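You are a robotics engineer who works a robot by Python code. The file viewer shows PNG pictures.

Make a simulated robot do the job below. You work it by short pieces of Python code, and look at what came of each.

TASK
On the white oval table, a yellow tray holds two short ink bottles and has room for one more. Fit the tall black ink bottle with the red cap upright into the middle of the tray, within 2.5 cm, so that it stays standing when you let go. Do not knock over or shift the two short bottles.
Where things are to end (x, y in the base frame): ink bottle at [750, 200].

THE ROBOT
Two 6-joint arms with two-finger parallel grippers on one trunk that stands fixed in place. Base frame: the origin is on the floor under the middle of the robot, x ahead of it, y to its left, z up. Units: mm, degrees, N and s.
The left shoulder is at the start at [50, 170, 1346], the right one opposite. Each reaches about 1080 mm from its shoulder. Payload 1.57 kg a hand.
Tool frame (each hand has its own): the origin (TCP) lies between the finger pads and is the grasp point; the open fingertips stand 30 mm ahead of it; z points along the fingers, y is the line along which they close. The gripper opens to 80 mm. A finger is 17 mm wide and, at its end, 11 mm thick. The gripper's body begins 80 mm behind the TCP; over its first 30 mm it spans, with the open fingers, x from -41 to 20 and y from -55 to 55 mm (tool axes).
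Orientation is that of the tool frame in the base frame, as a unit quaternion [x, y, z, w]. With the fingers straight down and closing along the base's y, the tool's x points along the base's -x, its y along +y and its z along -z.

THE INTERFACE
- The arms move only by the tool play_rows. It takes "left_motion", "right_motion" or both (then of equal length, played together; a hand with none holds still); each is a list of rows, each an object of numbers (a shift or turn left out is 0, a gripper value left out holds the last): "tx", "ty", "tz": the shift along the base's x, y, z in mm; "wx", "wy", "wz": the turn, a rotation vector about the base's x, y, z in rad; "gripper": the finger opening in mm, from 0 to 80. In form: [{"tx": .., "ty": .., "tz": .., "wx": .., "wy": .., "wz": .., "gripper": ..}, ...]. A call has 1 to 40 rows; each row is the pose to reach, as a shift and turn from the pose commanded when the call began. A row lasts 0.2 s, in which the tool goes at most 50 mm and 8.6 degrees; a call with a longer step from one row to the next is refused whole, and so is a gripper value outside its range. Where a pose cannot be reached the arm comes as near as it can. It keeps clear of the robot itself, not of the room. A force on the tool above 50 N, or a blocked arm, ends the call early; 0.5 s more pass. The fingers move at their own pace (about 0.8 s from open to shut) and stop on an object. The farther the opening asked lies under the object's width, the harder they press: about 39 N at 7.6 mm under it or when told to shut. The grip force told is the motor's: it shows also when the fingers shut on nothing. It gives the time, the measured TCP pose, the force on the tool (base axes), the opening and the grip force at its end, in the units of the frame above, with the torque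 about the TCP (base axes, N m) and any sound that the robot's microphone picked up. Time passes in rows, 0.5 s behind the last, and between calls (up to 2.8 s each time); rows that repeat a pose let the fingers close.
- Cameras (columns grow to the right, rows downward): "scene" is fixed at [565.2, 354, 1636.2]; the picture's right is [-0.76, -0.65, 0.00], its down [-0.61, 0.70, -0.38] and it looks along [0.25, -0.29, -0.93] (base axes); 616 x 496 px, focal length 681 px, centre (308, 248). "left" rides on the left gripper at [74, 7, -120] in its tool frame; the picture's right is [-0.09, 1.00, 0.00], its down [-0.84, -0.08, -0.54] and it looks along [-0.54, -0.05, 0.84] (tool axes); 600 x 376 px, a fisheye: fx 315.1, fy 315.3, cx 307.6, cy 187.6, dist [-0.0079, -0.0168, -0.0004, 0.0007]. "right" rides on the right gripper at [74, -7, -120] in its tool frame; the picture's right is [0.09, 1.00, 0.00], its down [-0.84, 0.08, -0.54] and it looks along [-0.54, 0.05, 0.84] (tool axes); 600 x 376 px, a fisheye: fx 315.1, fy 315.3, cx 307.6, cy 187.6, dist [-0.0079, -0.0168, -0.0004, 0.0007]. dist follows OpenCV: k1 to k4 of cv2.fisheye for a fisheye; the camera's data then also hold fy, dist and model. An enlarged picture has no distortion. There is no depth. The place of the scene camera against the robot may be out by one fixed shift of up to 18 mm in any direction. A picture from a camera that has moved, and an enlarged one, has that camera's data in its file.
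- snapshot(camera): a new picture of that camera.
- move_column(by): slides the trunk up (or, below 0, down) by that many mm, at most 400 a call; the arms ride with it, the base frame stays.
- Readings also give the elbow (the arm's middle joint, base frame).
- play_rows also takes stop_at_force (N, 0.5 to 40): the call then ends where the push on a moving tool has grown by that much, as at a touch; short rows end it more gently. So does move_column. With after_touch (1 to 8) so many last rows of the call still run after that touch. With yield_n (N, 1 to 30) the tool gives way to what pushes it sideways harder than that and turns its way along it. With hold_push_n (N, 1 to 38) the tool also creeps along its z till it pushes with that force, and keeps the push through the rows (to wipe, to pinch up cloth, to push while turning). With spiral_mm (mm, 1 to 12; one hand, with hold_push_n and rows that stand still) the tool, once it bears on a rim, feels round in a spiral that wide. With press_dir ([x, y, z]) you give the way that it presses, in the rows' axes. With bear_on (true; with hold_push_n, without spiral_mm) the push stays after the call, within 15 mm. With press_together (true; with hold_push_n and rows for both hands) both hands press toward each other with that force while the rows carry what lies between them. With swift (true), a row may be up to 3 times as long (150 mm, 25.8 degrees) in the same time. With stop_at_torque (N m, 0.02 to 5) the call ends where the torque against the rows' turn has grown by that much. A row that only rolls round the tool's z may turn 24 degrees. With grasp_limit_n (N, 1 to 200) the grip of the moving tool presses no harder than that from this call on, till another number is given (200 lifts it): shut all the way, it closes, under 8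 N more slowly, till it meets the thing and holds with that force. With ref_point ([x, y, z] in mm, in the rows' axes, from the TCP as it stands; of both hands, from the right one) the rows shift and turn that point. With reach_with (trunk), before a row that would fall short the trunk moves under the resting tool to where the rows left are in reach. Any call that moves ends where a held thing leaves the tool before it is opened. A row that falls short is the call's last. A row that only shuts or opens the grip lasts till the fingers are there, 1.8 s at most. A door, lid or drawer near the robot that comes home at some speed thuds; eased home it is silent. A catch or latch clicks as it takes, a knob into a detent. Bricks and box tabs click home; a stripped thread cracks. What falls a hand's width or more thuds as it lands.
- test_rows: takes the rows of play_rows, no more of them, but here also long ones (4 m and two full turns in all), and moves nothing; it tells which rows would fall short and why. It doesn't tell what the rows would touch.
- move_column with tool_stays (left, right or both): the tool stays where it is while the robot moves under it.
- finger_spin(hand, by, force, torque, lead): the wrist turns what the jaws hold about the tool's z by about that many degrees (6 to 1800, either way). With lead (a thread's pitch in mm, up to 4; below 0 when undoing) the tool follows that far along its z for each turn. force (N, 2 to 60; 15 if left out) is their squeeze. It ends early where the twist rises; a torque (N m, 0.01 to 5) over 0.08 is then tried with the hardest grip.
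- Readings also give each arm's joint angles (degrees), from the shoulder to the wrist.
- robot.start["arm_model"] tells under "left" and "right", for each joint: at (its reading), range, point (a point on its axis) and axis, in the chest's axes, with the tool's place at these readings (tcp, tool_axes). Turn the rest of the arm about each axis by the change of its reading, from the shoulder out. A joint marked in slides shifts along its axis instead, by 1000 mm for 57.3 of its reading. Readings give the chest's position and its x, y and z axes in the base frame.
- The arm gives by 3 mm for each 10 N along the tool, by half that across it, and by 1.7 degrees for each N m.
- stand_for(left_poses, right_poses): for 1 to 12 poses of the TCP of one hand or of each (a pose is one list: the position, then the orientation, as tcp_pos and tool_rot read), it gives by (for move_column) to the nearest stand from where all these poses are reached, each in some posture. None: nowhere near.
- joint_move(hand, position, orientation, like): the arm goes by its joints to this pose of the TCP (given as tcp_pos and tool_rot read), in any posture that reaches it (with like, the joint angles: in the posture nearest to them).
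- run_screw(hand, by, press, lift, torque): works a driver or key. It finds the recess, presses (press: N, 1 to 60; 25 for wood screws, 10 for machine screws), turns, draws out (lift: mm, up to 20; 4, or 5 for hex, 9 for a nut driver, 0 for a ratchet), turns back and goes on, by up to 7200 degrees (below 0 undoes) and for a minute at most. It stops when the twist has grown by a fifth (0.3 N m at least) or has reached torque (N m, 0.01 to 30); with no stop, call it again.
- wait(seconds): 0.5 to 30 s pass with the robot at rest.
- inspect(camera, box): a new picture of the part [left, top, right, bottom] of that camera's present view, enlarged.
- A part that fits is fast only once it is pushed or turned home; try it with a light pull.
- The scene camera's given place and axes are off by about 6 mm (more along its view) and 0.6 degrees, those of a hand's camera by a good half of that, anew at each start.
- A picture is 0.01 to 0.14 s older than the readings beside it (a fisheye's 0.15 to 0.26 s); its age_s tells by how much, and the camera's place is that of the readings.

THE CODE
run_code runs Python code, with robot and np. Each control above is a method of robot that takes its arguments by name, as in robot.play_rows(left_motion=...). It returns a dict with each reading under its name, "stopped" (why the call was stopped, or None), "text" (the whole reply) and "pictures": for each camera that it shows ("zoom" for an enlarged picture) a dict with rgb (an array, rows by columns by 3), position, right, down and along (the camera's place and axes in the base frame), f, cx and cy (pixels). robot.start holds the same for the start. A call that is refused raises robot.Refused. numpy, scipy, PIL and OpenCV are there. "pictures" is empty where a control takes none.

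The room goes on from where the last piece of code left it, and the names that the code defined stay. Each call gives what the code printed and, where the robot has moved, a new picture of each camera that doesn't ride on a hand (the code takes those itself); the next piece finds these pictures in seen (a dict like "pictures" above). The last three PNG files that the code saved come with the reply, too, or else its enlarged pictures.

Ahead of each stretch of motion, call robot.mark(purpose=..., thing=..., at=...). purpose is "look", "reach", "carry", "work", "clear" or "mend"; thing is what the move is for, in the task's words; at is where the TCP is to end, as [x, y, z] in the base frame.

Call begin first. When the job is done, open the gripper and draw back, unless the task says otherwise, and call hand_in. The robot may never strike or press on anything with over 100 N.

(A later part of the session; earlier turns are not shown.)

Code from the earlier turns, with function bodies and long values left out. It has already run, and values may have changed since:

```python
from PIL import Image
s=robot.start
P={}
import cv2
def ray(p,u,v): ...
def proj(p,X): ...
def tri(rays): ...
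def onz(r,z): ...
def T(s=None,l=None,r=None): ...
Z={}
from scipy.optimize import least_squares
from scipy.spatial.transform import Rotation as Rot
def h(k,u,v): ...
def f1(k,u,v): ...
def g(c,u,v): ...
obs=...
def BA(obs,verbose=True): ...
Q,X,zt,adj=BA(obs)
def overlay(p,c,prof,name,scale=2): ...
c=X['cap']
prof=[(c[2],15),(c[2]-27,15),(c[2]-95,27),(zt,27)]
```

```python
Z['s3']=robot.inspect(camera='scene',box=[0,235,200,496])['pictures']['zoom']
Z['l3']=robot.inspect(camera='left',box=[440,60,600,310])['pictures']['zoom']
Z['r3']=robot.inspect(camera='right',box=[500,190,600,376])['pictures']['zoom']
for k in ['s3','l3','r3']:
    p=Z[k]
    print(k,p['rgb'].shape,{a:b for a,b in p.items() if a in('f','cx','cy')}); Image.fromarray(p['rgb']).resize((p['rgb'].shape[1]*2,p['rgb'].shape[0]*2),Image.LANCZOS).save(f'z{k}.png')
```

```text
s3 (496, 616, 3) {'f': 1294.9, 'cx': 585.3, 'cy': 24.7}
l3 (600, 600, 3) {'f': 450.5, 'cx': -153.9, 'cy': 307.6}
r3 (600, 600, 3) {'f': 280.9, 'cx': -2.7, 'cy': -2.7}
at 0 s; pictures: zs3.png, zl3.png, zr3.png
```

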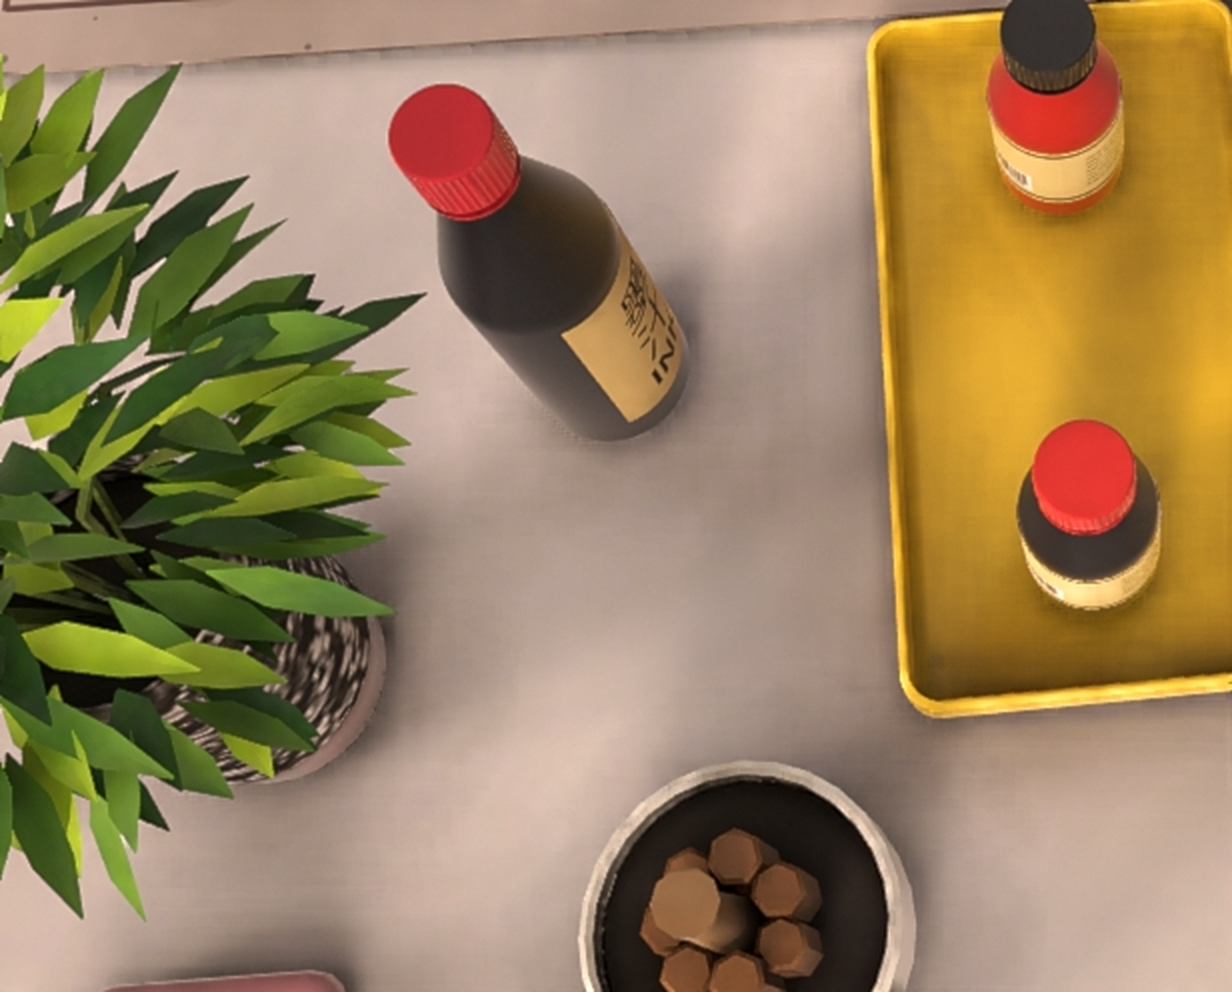

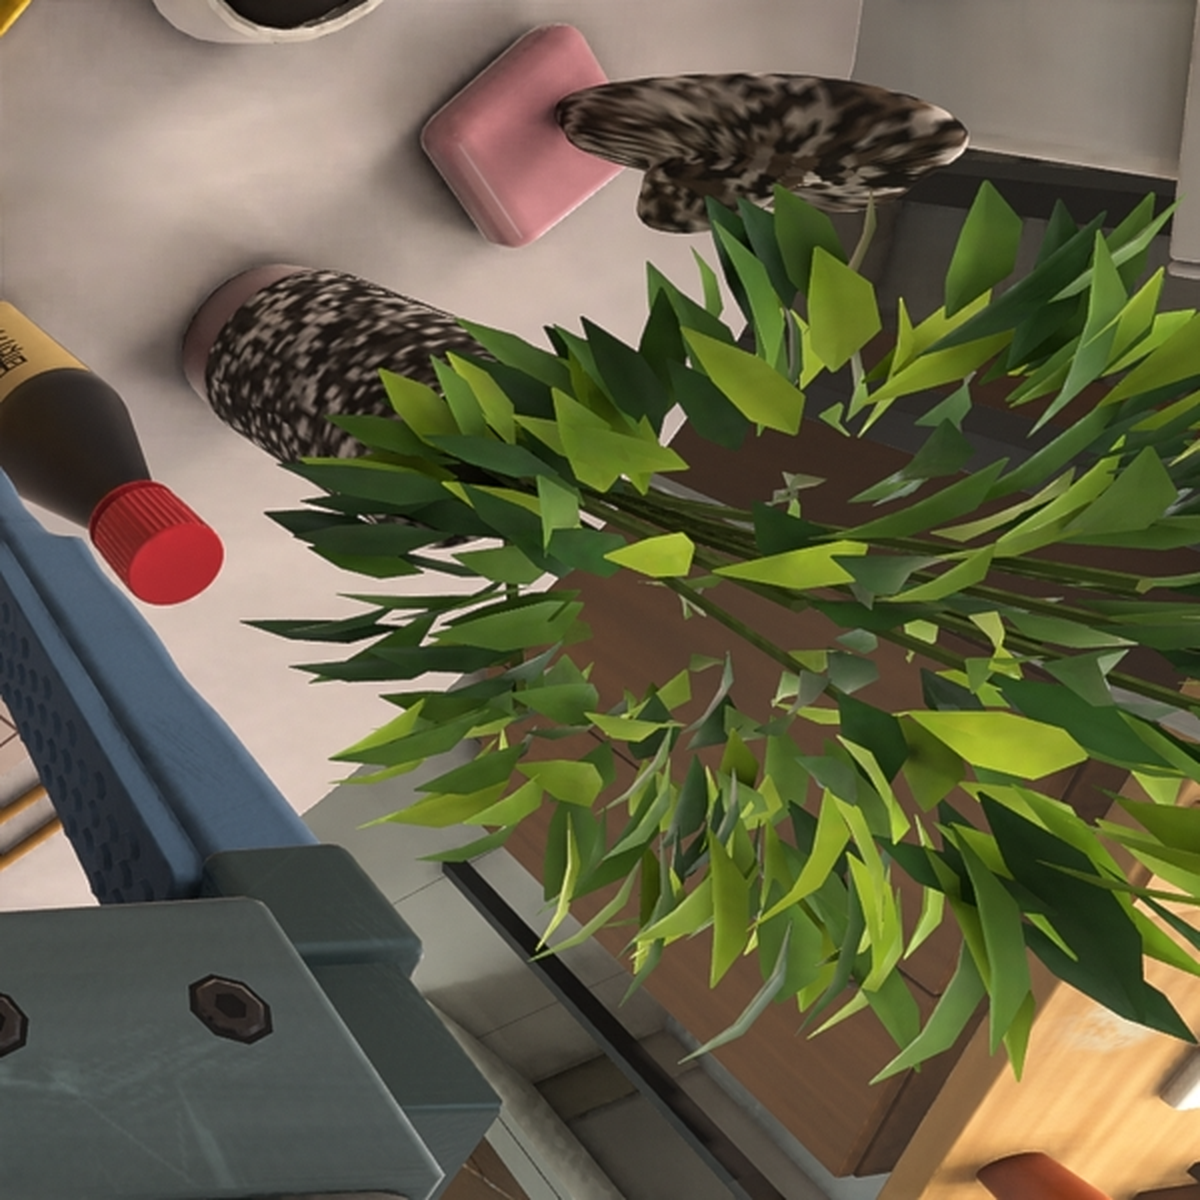

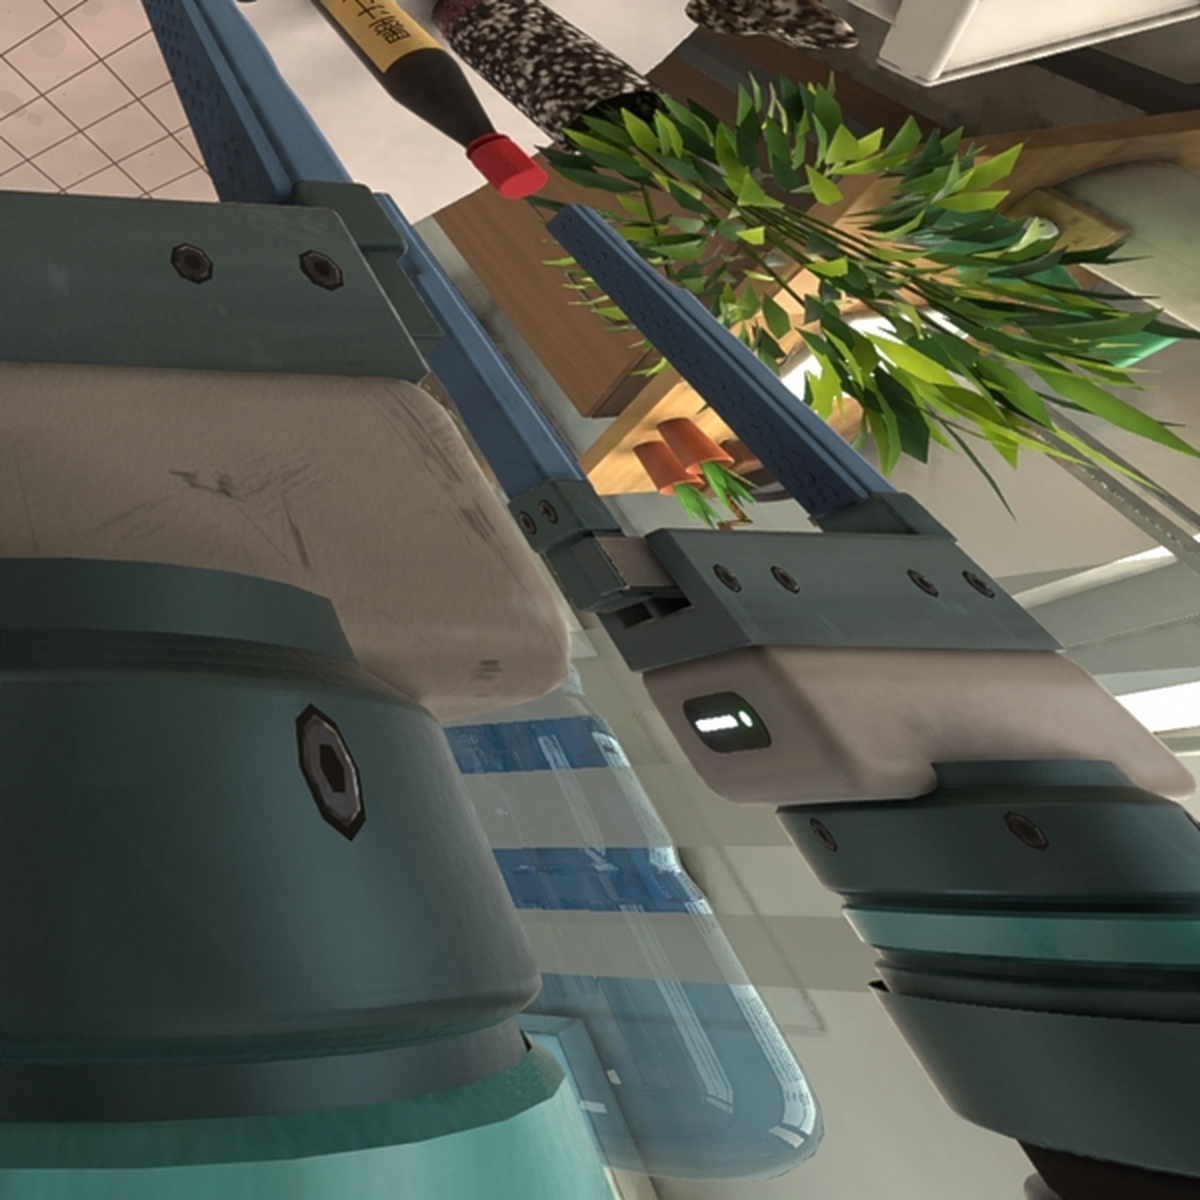

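```python
def A(k): return adj(Z[k],Q[k[0]])
def TT(*a): 
    Xx,e=tri([ray(A(k),u/2,v/2) for k,u,v in a]); return Xx.round(0),e
print('leaf1',TT(('s',328,589),('l',903,794),('r',751,735)))
print('leaf2',TT(('s3',180,64),('l3',243,622)))
print('leaf3',TT(('s3',397,611),('l3',458,321)))
print('leaf4',TT(('s3',416,393),('l3',379,369)))
print('vase base edge',onz(ray(A('l3'),183/2,350/2),zt+5),onz(ray(A('l3'),280/2,263/2),zt+5),onz(ray(A('s3'),386/2,660/2),zt+5),onz(ray(A('s3'),270/2,782/2),zt+5))
Z['l4']=robot.inspect(camera='left',box=[400,0,600,376])['pictures']['zoom']
def gmask(p):
    r,g_,b=[p['rgb'][...,i].astype(int) for i in range(3)]
    m=((g_>r+2)&(g_>b+5))|((g_>r-6)&(g_>b+40))
    return cv2.dilate(m.astype(np.uint8),np.ones((3,3),np.uint8))
gx,gy,gz=np.meshgrid(np.arange(720,1050,4),np.arange(250,600,4),np.arange(950,1420,4),indexing='ij')
V=np.c_[gx.ravel(),gy.ravel(),gz.ravel()].astype(float)
ok=np.ones(len(V),bool);n=np.zeros(len(V),int)
for k in ['s3','l4','r3']:
    p=A(k);m=gmask(p);d=V-p['position'];zc=d@p['along']
    u=(p['cx']+p['f']*(d@p['right'])/zc).round().astype(int);v=(p['cy']+p['f']*(d@p['down'])/zc).round().astype(int)
    ins=(zc>0)&(u>=0)&(v>=0)&(u<m.shape[1])&(v<m.shape[0])
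    hit=np.ones(len(V),bool);hit[ins]=m[v[ins],u[ins]]>0
    ok&=hit;n+=ins
H=V[ok&(n>=2)]
for z0 in range(950,1400,25):
    Hh=H[(H[:,2]>=z0)&(H[:,2]<z0+25)]
    if len(Hh):
        dd=np.linalg.norm(Hh[:,:2]-c[:2],axis=1);i=dd.argmin();print(z0,len(Hh),dd[i].round(),Hh[i],np.percentile(dd,2).round())
im=np.full((1000,1000,3),255,np.uint8)
def px(q): return (int(500-(q[1]-400)*2.5),int(500-(q[0]-880)*2.5))
for q in H[np.argsort(H[:,2])]:
    col=(0,0,255) if q[2]<1075 else (0,160,0) if q[2]<1150 else (255,150,0) if q[2]<1250 else (255,0,0)
    cv2.circle(im,px(q),3,col,-1)
cv2.circle(im,px(c),int(14*2.5),(0,0,0),2);cv2.circle(im,px(c),int(55*2.5),(0,0,0),1)
Image.fromarray(im).save('hull.png');Image.fromarray(Z['l4']['rgb']).resize((1200,1200)).save('zl4.png')
```

```text
leaf1 (array([854., 336., 986.]), [9.1, 8.6, 5.0])
leaf2 (array([ 914.,  339., 1002.]), [17.6, 17.6])
leaf3 (array([805., 399., 964.]), [8.3, 8.3])
leaf4 (array([ 817.,  356., 1001.]), [3.7, 3.7])
vase base edge [875.45885345 410.55334458 788.05280652] [837.05818303 448.52881442 788.05280652] [847.58834726 422.42875634 788.05280652] [847.04934007 472.74674835 788.05280652]
950 9796 58.0 [856. 362. 974.] 84.0
975 9569 45.0 [844. 346. 994.] 66.0
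1000 9777 43.0 [ 840.  342. 1002.] 65.0
1025 10222 48.0 [ 832.  342. 1026.] 67.0
1050 11991 45.0 [ 864.  350. 1070.] 67.0
1075 9457 20.0 [ 880.  314. 1090.] 73.0
1100 7101 6.0 [ 868.  302. 1110.] 66.0
1125 4369 19.0 [ 844.  310. 1146.] 50.0
1150 1848 18.0 [ 872.  290. 1158.] 24.0
1175 239 8.0 [ 856.  310. 1186.] 20.0
1200 115 10.0 [ 860.  314. 1202.] 18.0
1225 42 20.0 [ 876.  290. 1234.] 23.0
1250 415 18.0 [ 872.  290. 1254.] 22.0
1275 40 131.0 [ 992.  282. 1278.] 132.0
at 0 s; pictures: hull.png, zl4.png
```

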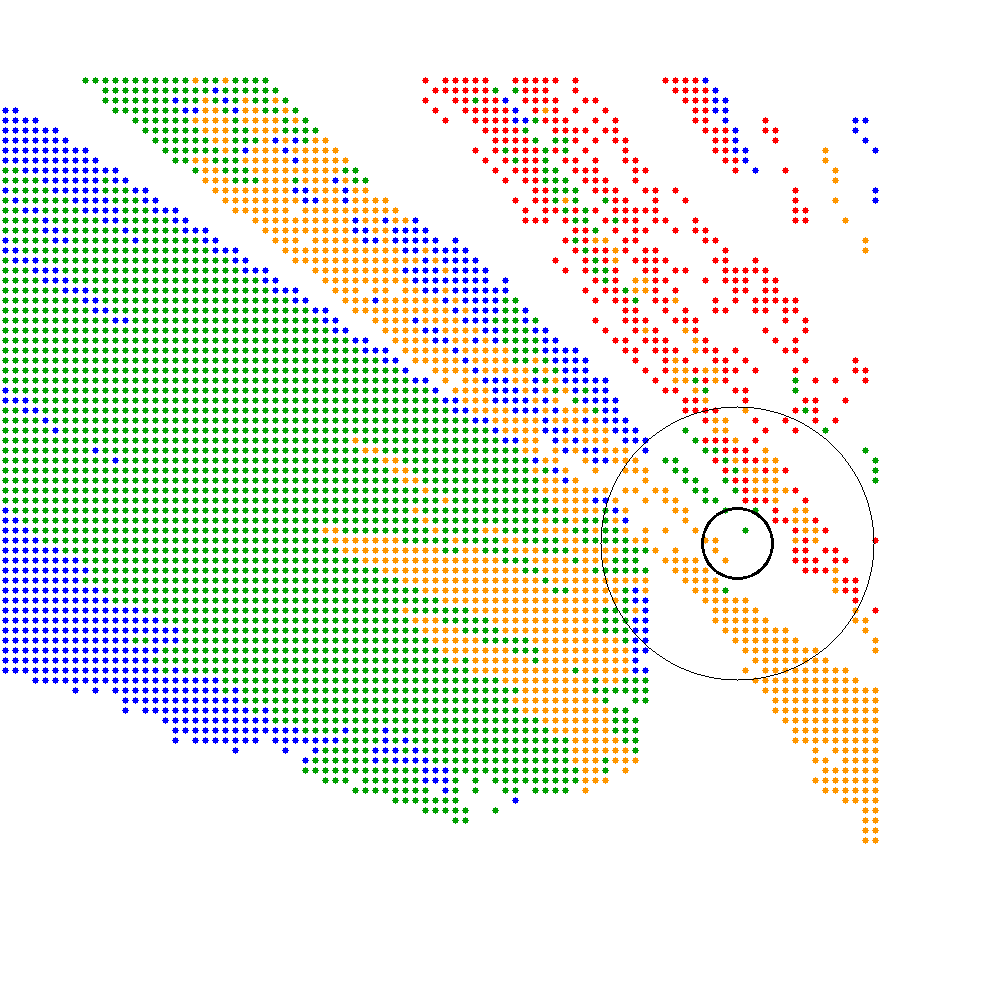

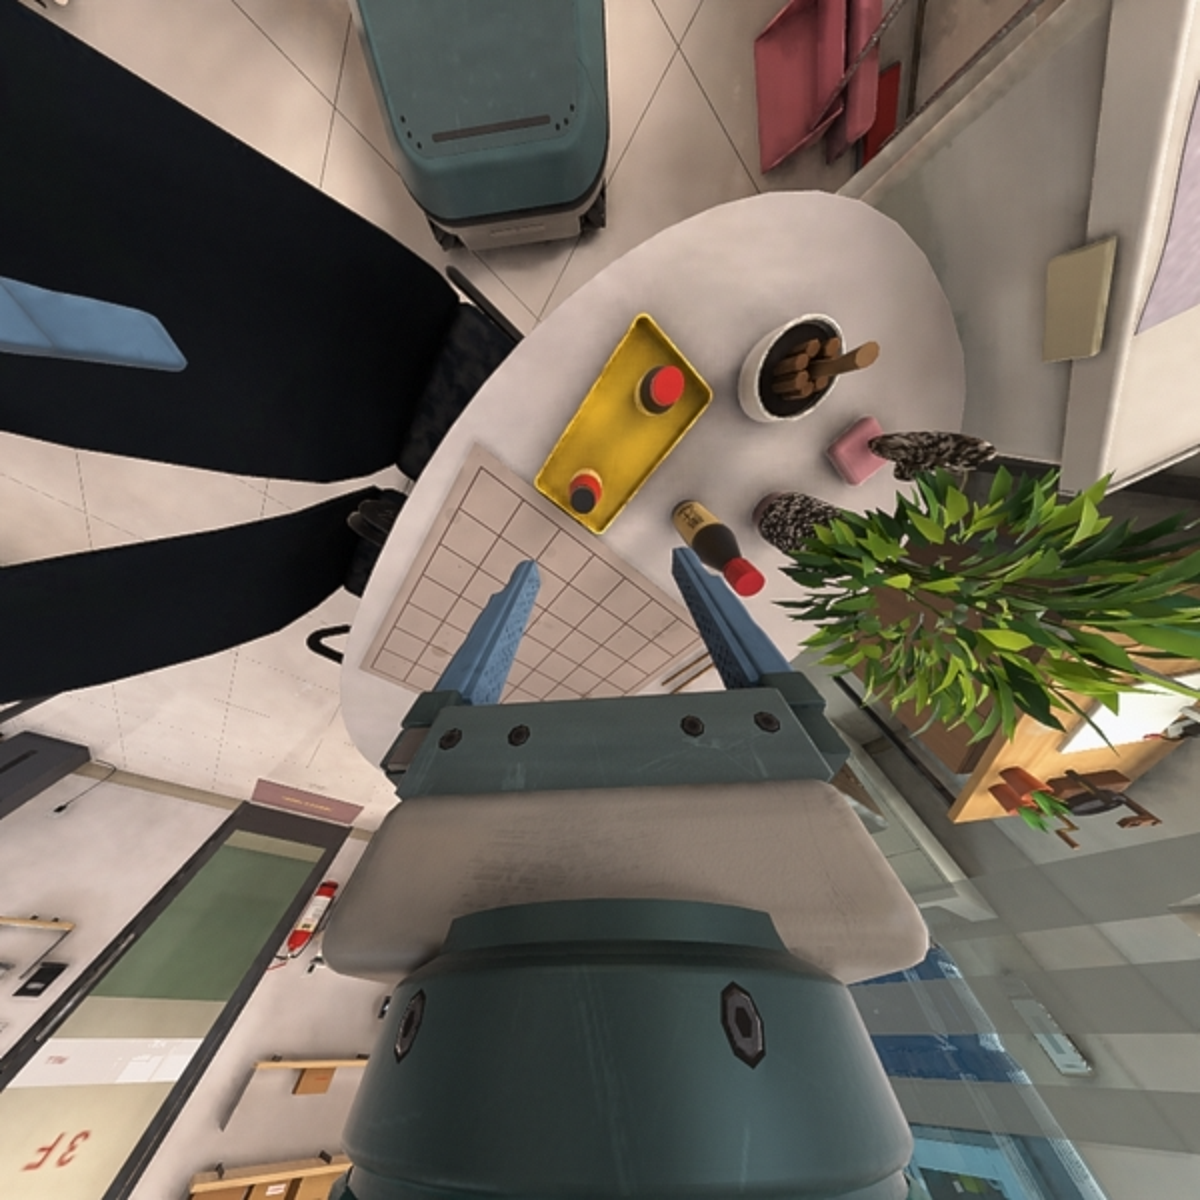

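```python
Z['r4']=robot.inspect(camera='right',box=[0,0,600,376])['pictures']['zoom']
Z['l5']=robot.inspect(camera='left',box=[0,0,600,376])['pictures']['zoom']
for k in ['r4','l5']:
    p=Z[k]
    print(k,p['rgb'].shape,{a:b for a,b in p.items() if a in('f','cx','cy')}); Image.fromarray(p['rgb']).resize((p['rgb'].shape[1]*2,p['rgb'].shape[0]*2),Image.LANCZOS).save(f'z{k}.png')
def toolR(az,tilt):
    a=np.array([np.cos(np.radians(az)),np.sin(np.radians(az)),0]);t=np.radians(tilt)
    z=a*np.sin(t)+np.array([0,0,-np.cos(t)]);y=np.array([-a[1],a[0],0]);x=np.cross(y,z)
    return Rot.from_matrix(np.array([x,y,z]).T)
R0=Rot.from_quat(s['left_tool_rot']);p0=np.array(s['left_tcp_pos'])
Rg=toolR(80,30)
w=(Rg*R0.inv()).as_rotvec();print(np.degrees(np.linalg.norm(w)))
pg=np.array([c[0],c[1],1000])
d=pg-p0
print(robot.test_rows(left_motion=[dict(tx=d[0],ty=d[1],tz=d[2],wx=w[0],wy=w[1],wz=w[2])])['text'])
q=list(Rg.as_quat())
print(robot.stand_for(left_poses=[list(pg)+q])['text'])
print(robot.stand_for(left_poses=[list(pg)+q,list(pg+[0,0,50])+q,[750,200,1050]+q,[750,200,1000]+q])['text'])
```

```text
r4 (600, 600, 3) {'f': 139.9, 'cx': 299.8, 'cy': 299.8}
l5 (600, 600, 3) {'f': 139.9, 'cx': 299.8, 'cy': 299.8}
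84.58086369041543
left hand would fall short: row 1 (row 1: the arm can't take that pose from this posture; short by 193.0 mm and 83.0 degrees; no clear posture reaches the last pose from here; with reach_with the robot looks for a place from which the rows are in reach)
by: None
by: None
at 0 s; pictures: scene, zr4.png, zl5.png
```

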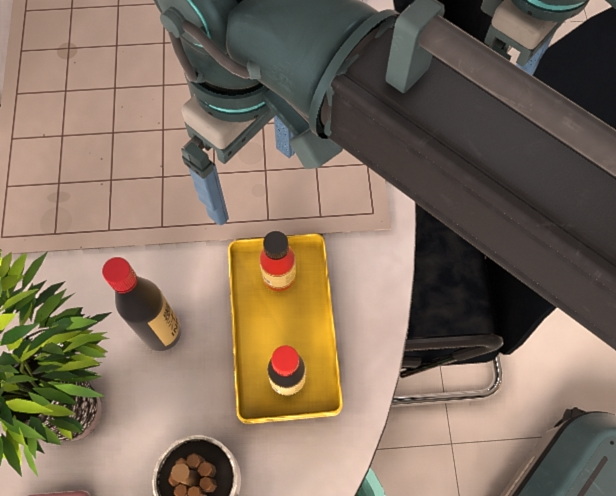

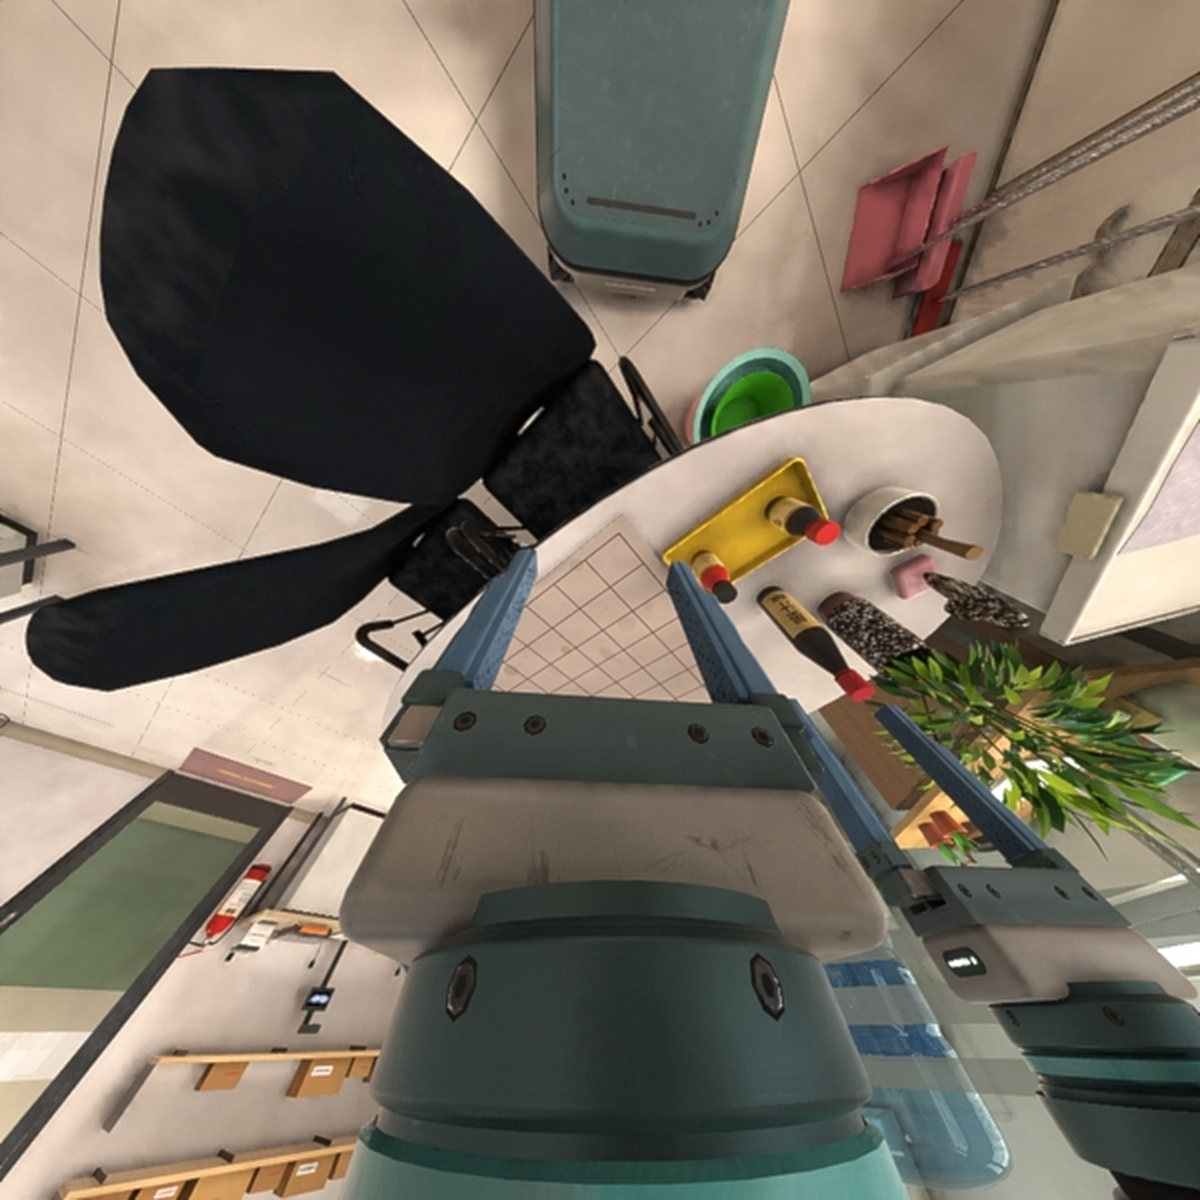

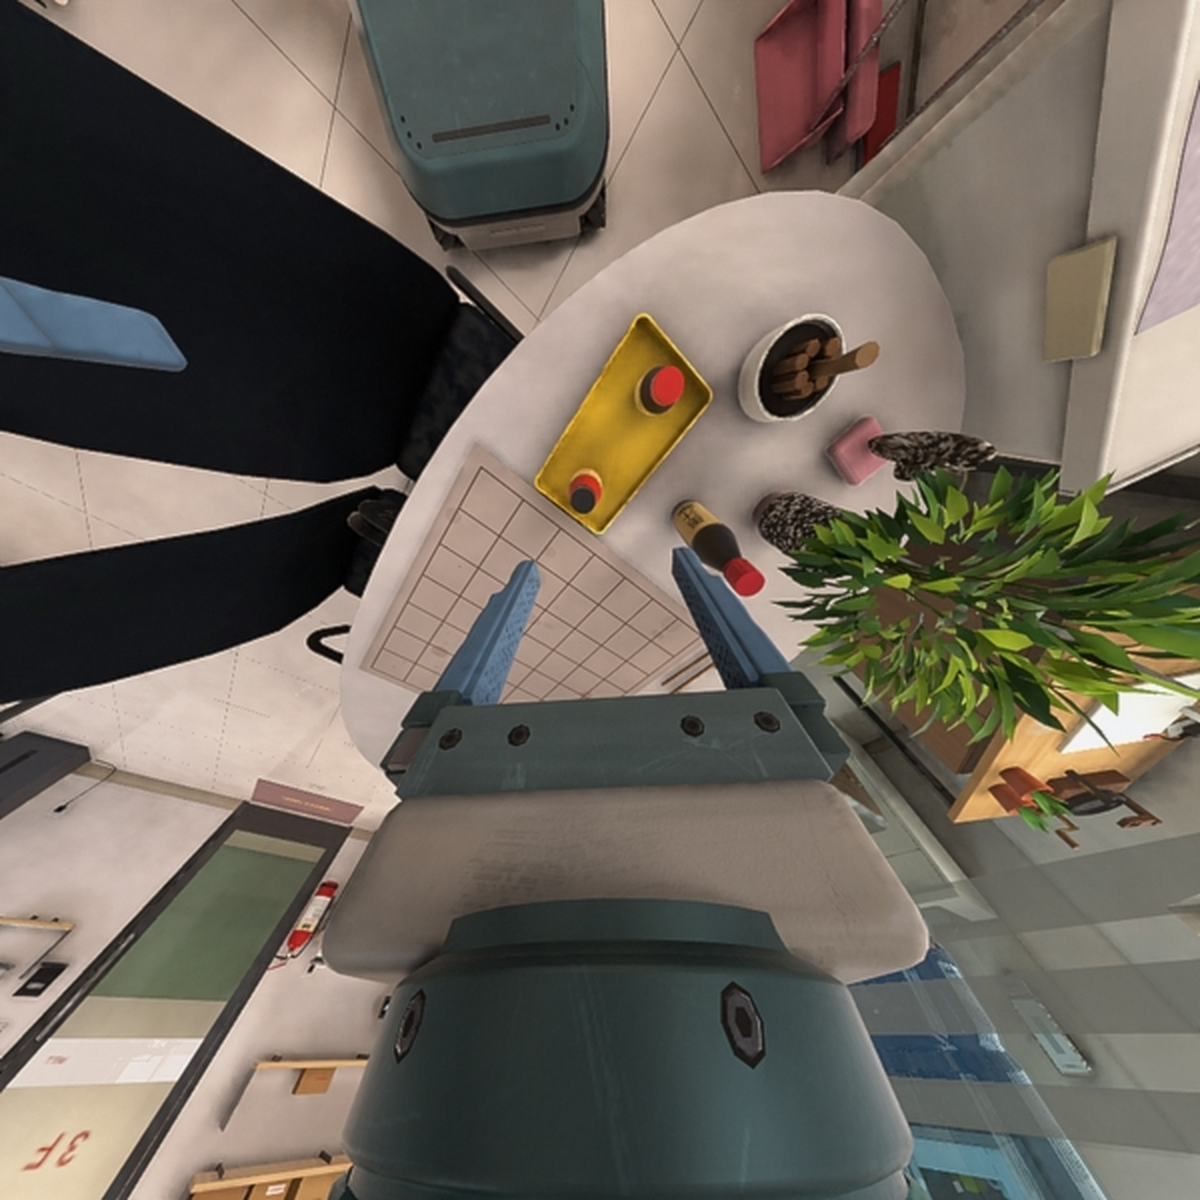

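```python
def dmask(p):
    m=(p['rgb'].max(axis=2)<48).astype(np.uint8)
    return m
pr=A('r4');pl=A('l5');ps=adj(P['scene'],Q['s'])
edge=[(595,350),(465,185),(335,72),(150,70),(118,130),(100,250),(107,315),(150,385),(215,455),(310,485),(410,502),(480,475)]
imL=cv2.resize(pl['rgb'],None,fx=2,fy=2);imS=cv2.resize(ps['rgb'],None,fx=2,fy=2)
imL=(255*(imL/255.)**0.5).astype(np.uint8);imS=(255*(imS/255.)**0.5).astype(np.uint8)
for i,(u,v) in enumerate(edge):
    r=ray(pr,u/2,v/2)
    print(i,(u,v),[onz(r,z)[:2].round().tolist() for z in (1180,1150,1100,1050,1000,900,700,500)])
    col=tuple(int(x) for x in cv2.cvtColor(np.uint8([[[i*15,255,255]]]),cv2.COLOR_HSV2RGB)[0,0])
    for im,p in((imL,pl),(imS,ps)):
        for z in range(500,1220,50):
            Xx=onz(r,z)
            if (Xx-p['position'])@p['along']<5: continue
            q=(proj(p,Xx)*2).astype(int)
            cv2.circle(im,(int(q[0]),int(q[1])),3,col,-1)
            if z%100==0: cv2.putText(im,f'{i}:{z//100}',(int(q[0])+3,int(q[1])),0,0.4,col,1)
Image.fromarray(imL).save('cl.png');Image.fromarray(imS).save('cs.png')
Image.fromarray((255*(cv2.resize(pr['rgb'],None,fx=2,fy=2)/255.)**0.45).astype(np.uint8)).save('cr.png')
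for dz in(-20,-50,-80,-110):
    print(dz,robot.test_rows(left_motion=[dict(tz=dz)])['text'])
```

```text
0 (595, 350) [[593.0, -56.0], [588.0, -57.0], [580.0, -58.0], [573.0, -60.0], [565.0, -61.0], [550.0, -63.0], [519.0, -69.0], [488.0, -74.0]]
1 (465, 185) [[577.0, -76.0], [565.0, -86.0], [545.0, -103.0], [525.0, -119.0], [505.0, -136.0], [465.0, -169.0], [386.0, -235.0], [306.0, -301.0]]
2 (335, 72) [[569.0, -91.0], [554.0, -108.0], [529.0, -136.0], [503.0, -164.0], [478.0, -191.0], [427.0, -247.0], [325.0, -358.0], [224.0, -469.0]]
3 (150, 70) [[571.0, -115.0], [557.0, -142.0], [533.0, -187.0], [509.0, -232.0], [485.0, -278.0], [438.0, -368.0], [342.0, -550.0], [247.0, -731.0]]
4 (118, 130) [[576.0, -122.0], [564.0, -153.0], [544.0, -204.0], [524.0, -255.0], [504.0, -306.0], [464.0, -408.0], [384.0, -613.0], [304.0, -817.0]]
5 (100, 250) [[588.0, -134.0], [582.0, -170.0], [570.0, -230.0], [559.0, -290.0], [548.0, -350.0], [526.0, -470.0], [482.0, -709.0], [437.0, -949.0]]
6 (107, 315) [[596.0, -139.0], [593.0, -177.0], [588.0, -241.0], [582.0, -305.0], [577.0, -369.0], [567.0, -496.0], [546.0, -752.0], [525.0, -1007.0]]
7 (150, 385) [[605.0, -139.0], [607.0, -177.0], [609.0, -241.0], [611.0, -305.0], [612.0, -369.0], [616.0, -497.0], [624.0, -752.0], [632.0, -1008.0]]
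8 (215, 455) [[617.0, -135.0], [623.0, -171.0], [634.0, -231.0], [644.0, -292.0], [655.0, -352.0], [676.0, -473.0], [718.0, -715.0], [760.0, -957.0]]
9 (310, 485) [[621.0, -117.0], [629.0, -146.0], [643.0, -193.0], [657.0, -241.0], [671.0, -288.0], [699.0, -383.0], [754.0, -573.0], [810.0, -764.0]]
10 (410, 502) [[623.0, -96.0], [632.0, -115.0], [647.0, -147.0], [662.0, -178.0], [677.0, -210.0], [708.0, -273.0], [768.0, -399.0], [829.0, -525.0]]
11 (480, 475) [[616.0, -80.0], [621.0, -91.0], [631.0, -110.0], [641.0, -129.0], [650.0, -147.0], [669.0, -185.0], [708.0, -261.0], [746.0, -336.0]]
-20 left hand would fall short: row 1 (row 1: the arm can't take that pose from this posture; short by 20.0 mm and 0.0 degrees; no clear posture reaches the last pose from here; with reach_with the robot looks for a place from which the rows are in reach)
-50 left hand would fall short: row 1 (row 1: the arm can't take that pose from this posture; short by 49.0 mm and 0.0 degrees; the last pose is in reach with the trunk moved by -50.0 mm; with reach_with the robot looks for a place from which the rows are in reach)
-80 left hand would fall short: row 1 (row 1: the arm can't take that pose from this posture; short by 79.0 mm and 0.0 degrees; no clear posture reaches the last pose from here; with reach_with the robot looks for a place from which the rows are in reach)
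-110 left hand would fall short: row 1 (row 1: the arm can't take that pose from this posture; short by 109.0 mm and 0.0 degrees; no clear posture reaches the last pose from here; with reach_with the robot looks for a place from which the rows are in reach)
at 0 s; pictures: scene, cl.png, cs.png, cr.png
```

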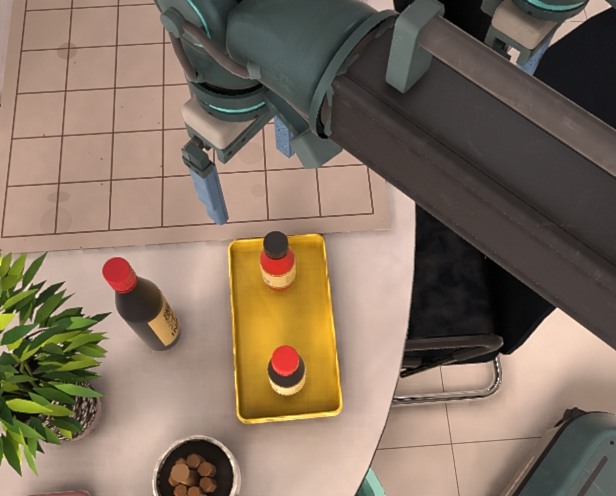

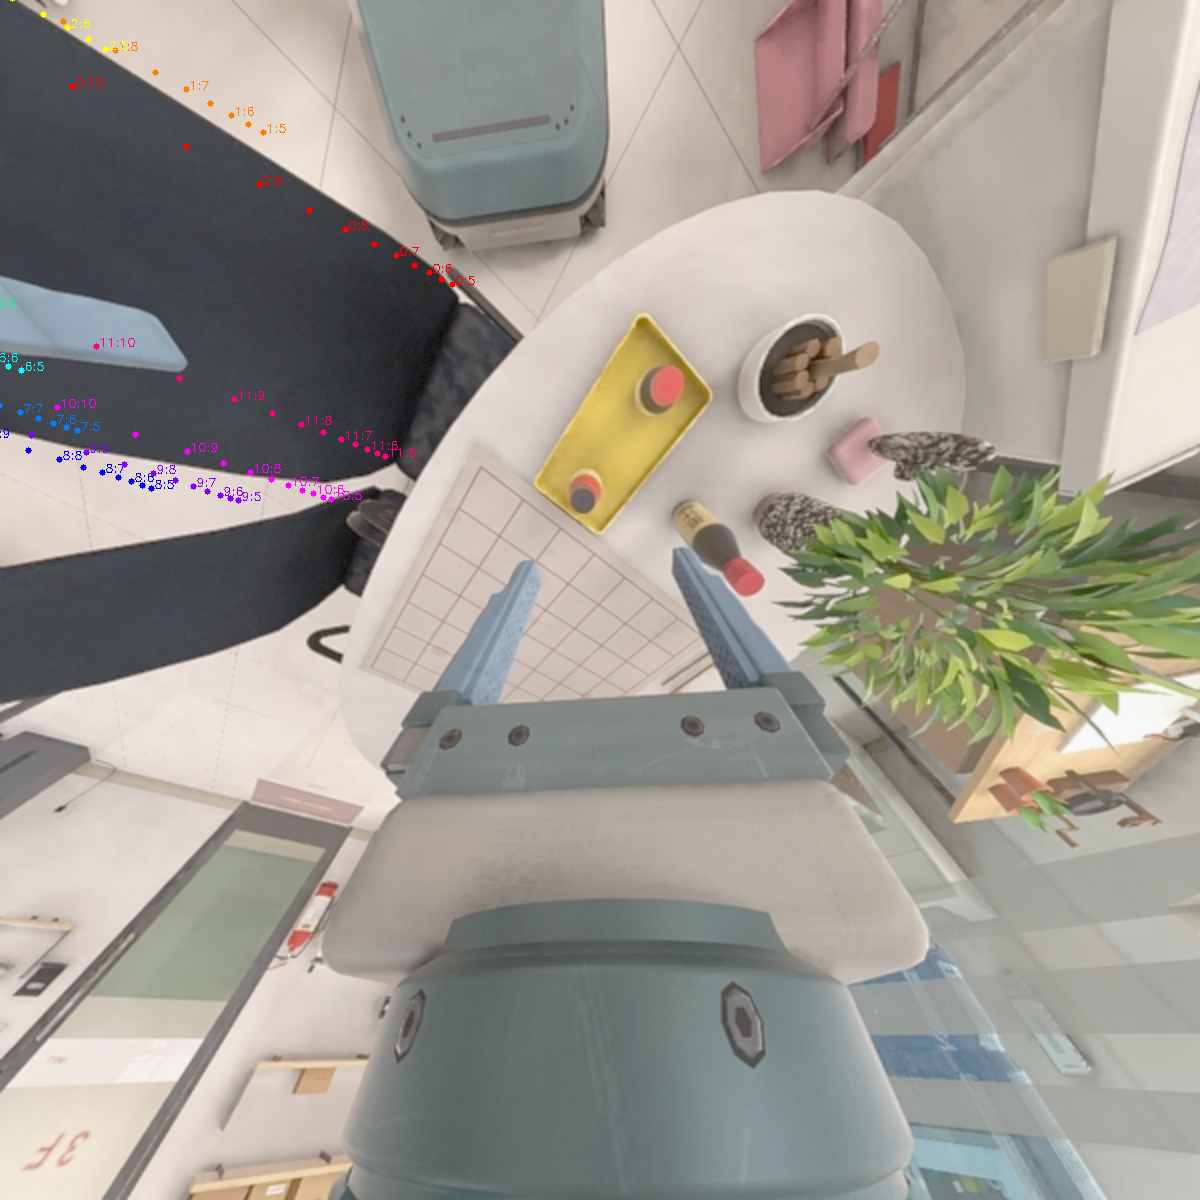

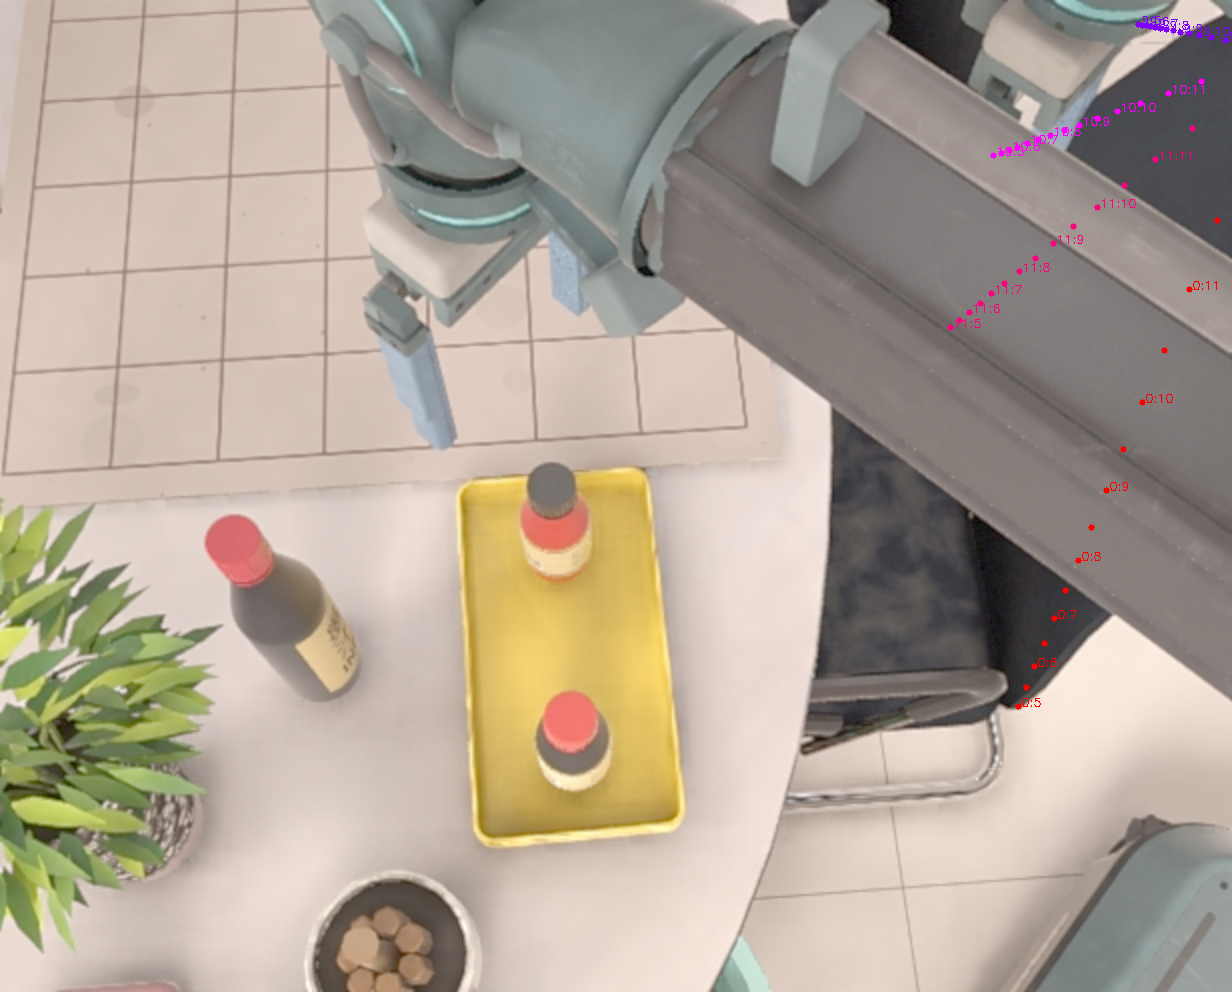

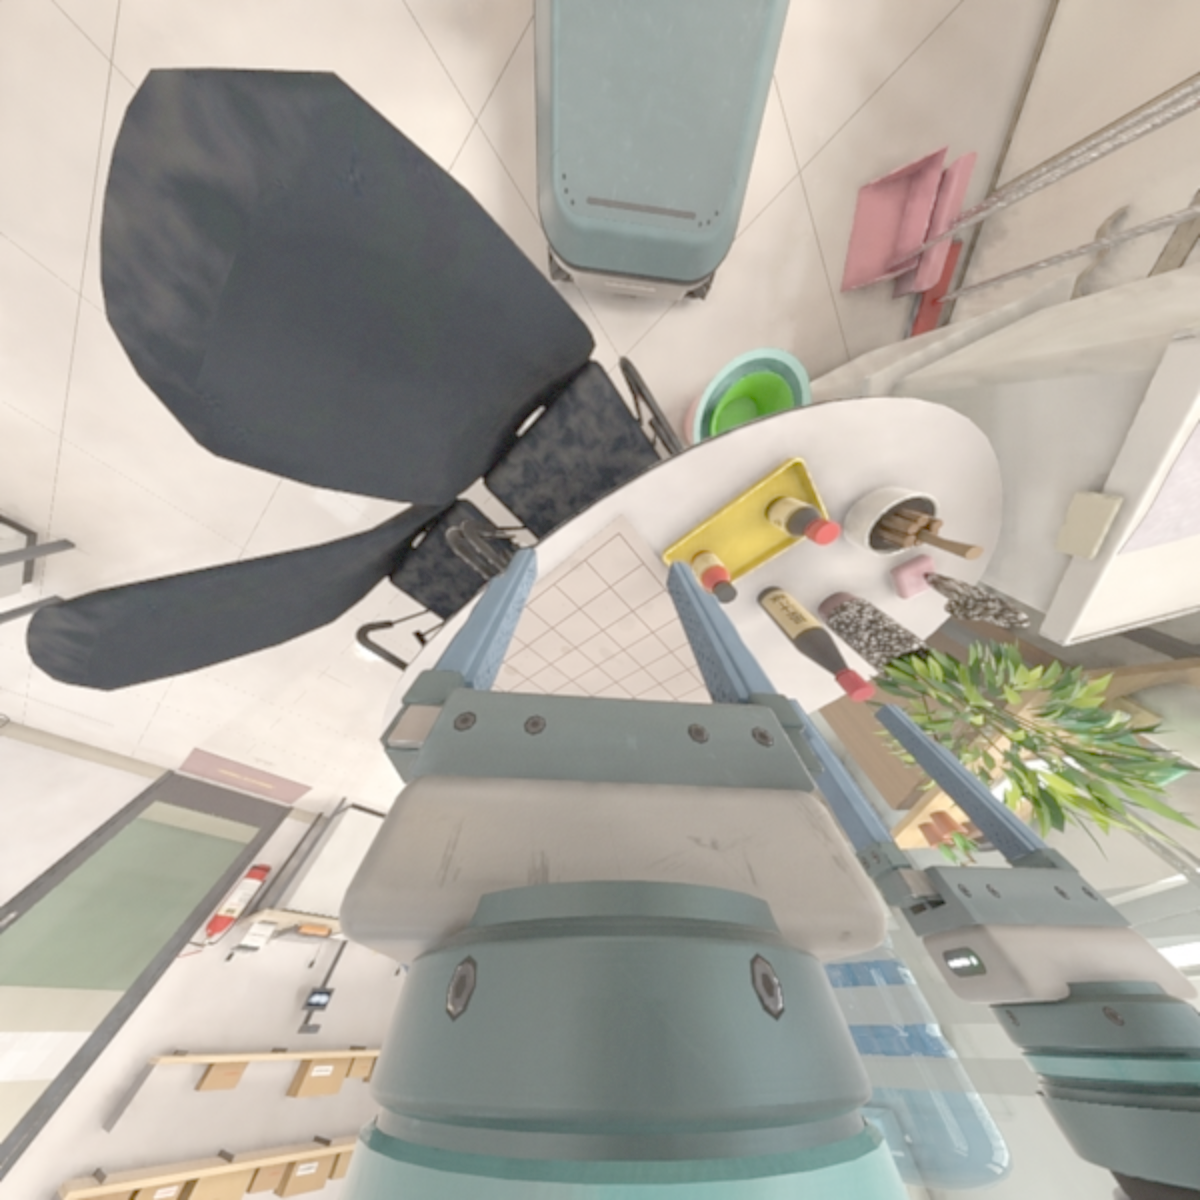

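```python
AZ,TI=80,20
def ease(n): return (1-np.cos(np.pi*np.arange(1,n+1)/n))/2
def row(d,w=(0,0,0),g=None):
    r=dict(tx=float(d[0]),ty=float(d[1]),tz=float(d[2]),wx=float(w[0]),wy=float(w[1]),wz=float(w[2]))
    if g is not None: r['gripper']=float(g)
    return r
Rg=toolR(AZ,TI); zg=Rg.as_matrix()[:,2]
pg=np.array([c[0],c[1],c[2]-13])-5*zg
print(pg)
rows=[]
for e in ease(17):
    R=toolR(AZ*e,TI*e); d=(pg-p0)*e; d[2]=220*(1-np.cos(np.radians(TI*e)))
    rows.append(row(d,(R*R0.inv()).as_rotvec()))
print(robot.test_rows(left_motion=rows)['text'])
last=dict(rows[-1]); last['tx']+=750-c[0]; last['ty']+=200-c[1]
print(robot.test_rows(left_motion=rows+[last])['text'])
```

```text
[ 862.26201762  303.13139242 1004.85068578]
every row is in reach
every row is in reach
at 0 s; pictures: scene
```

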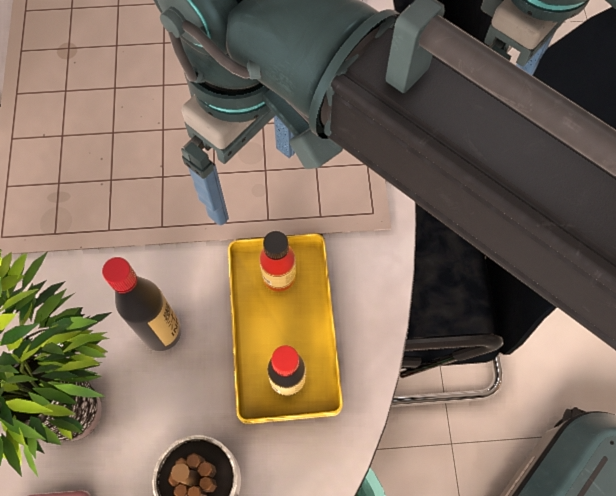

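```python
robot.mark(purpose='reach',thing='tall black ink bottle with the red cap',at=[float(x) for x in pg.round()])
r=robot.play_rows(left_motion=rows)
print(r['text'])
P['left1']=robot.snapshot(camera='left')['pictures']['left']
p=P['left1'];uv=proj(p,c);print(uv)
Image.fromarray(p['rgb']).resize((1200,752),Image.LANCZOS).save('left1.png')
Z['l6']=robot.inspect(camera='left',box=[int(uv[0]-100),max(0,int(uv[1]-70)),int(uv[0]+100),int(uv[1]+130)])['pictures']['zoom']
prof=[(c[2],14),(c[2]-27,14.5),(c[2]-95,26.5),(zt,26.5)]
overlay(A('l6'),c,prof,'ol6.png')
```

```text
clock: 4.3
left_tcp_pos: [861.6, 301.2, 1136.8]
left_tool_rot: [-0.633, 0.755, 0.11, 0.133]
left_wrist_force: [0.1, -0.5, 0.4]
left_ft_torque: [0.0, 0.02, -0.02]
left_gripper_width: 80.1
left_grasp_force: 0.0
left_joint angles: [4.1, 0.0, 10.6, 12.2, -19.5, -85.0, 76.8]
left_elbow: [746.0, 219.6, 1345.3]
right_tcp_pos: [673.9, -49.8, 1123.4]
right_tool_rot: [0.001, 1.0, -0.001, 0.0]
right_wrist_force: [-0.2, 0.4, 0.2]
right_ft_torque: [0.0, -0.01, 0.03]
right_gripper_width: 79.9
right_grasp_force: 0.0
right_joint angles: [-11.0, 0.0, 7.5, 6.0, 0.0, -90.0, 11.0]
right_elbow: [576.3, -68.1, 1348.5]
left joints allow a turn about the tool's z of: [250.0, -90.0]
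trunk travel left (down, up): [-851.0, 119.0]
chest position: [2.0, -0.2, 1344.9]
chest axes: [[1.0, 0.0, -0.0017], [0.0, 1.0, -0.0003], [0.0017, 0.0003, 1.0]]
[304.19124477  52.80137384]
at 4 s; pictures: scene, left1.png, ol6.png
```

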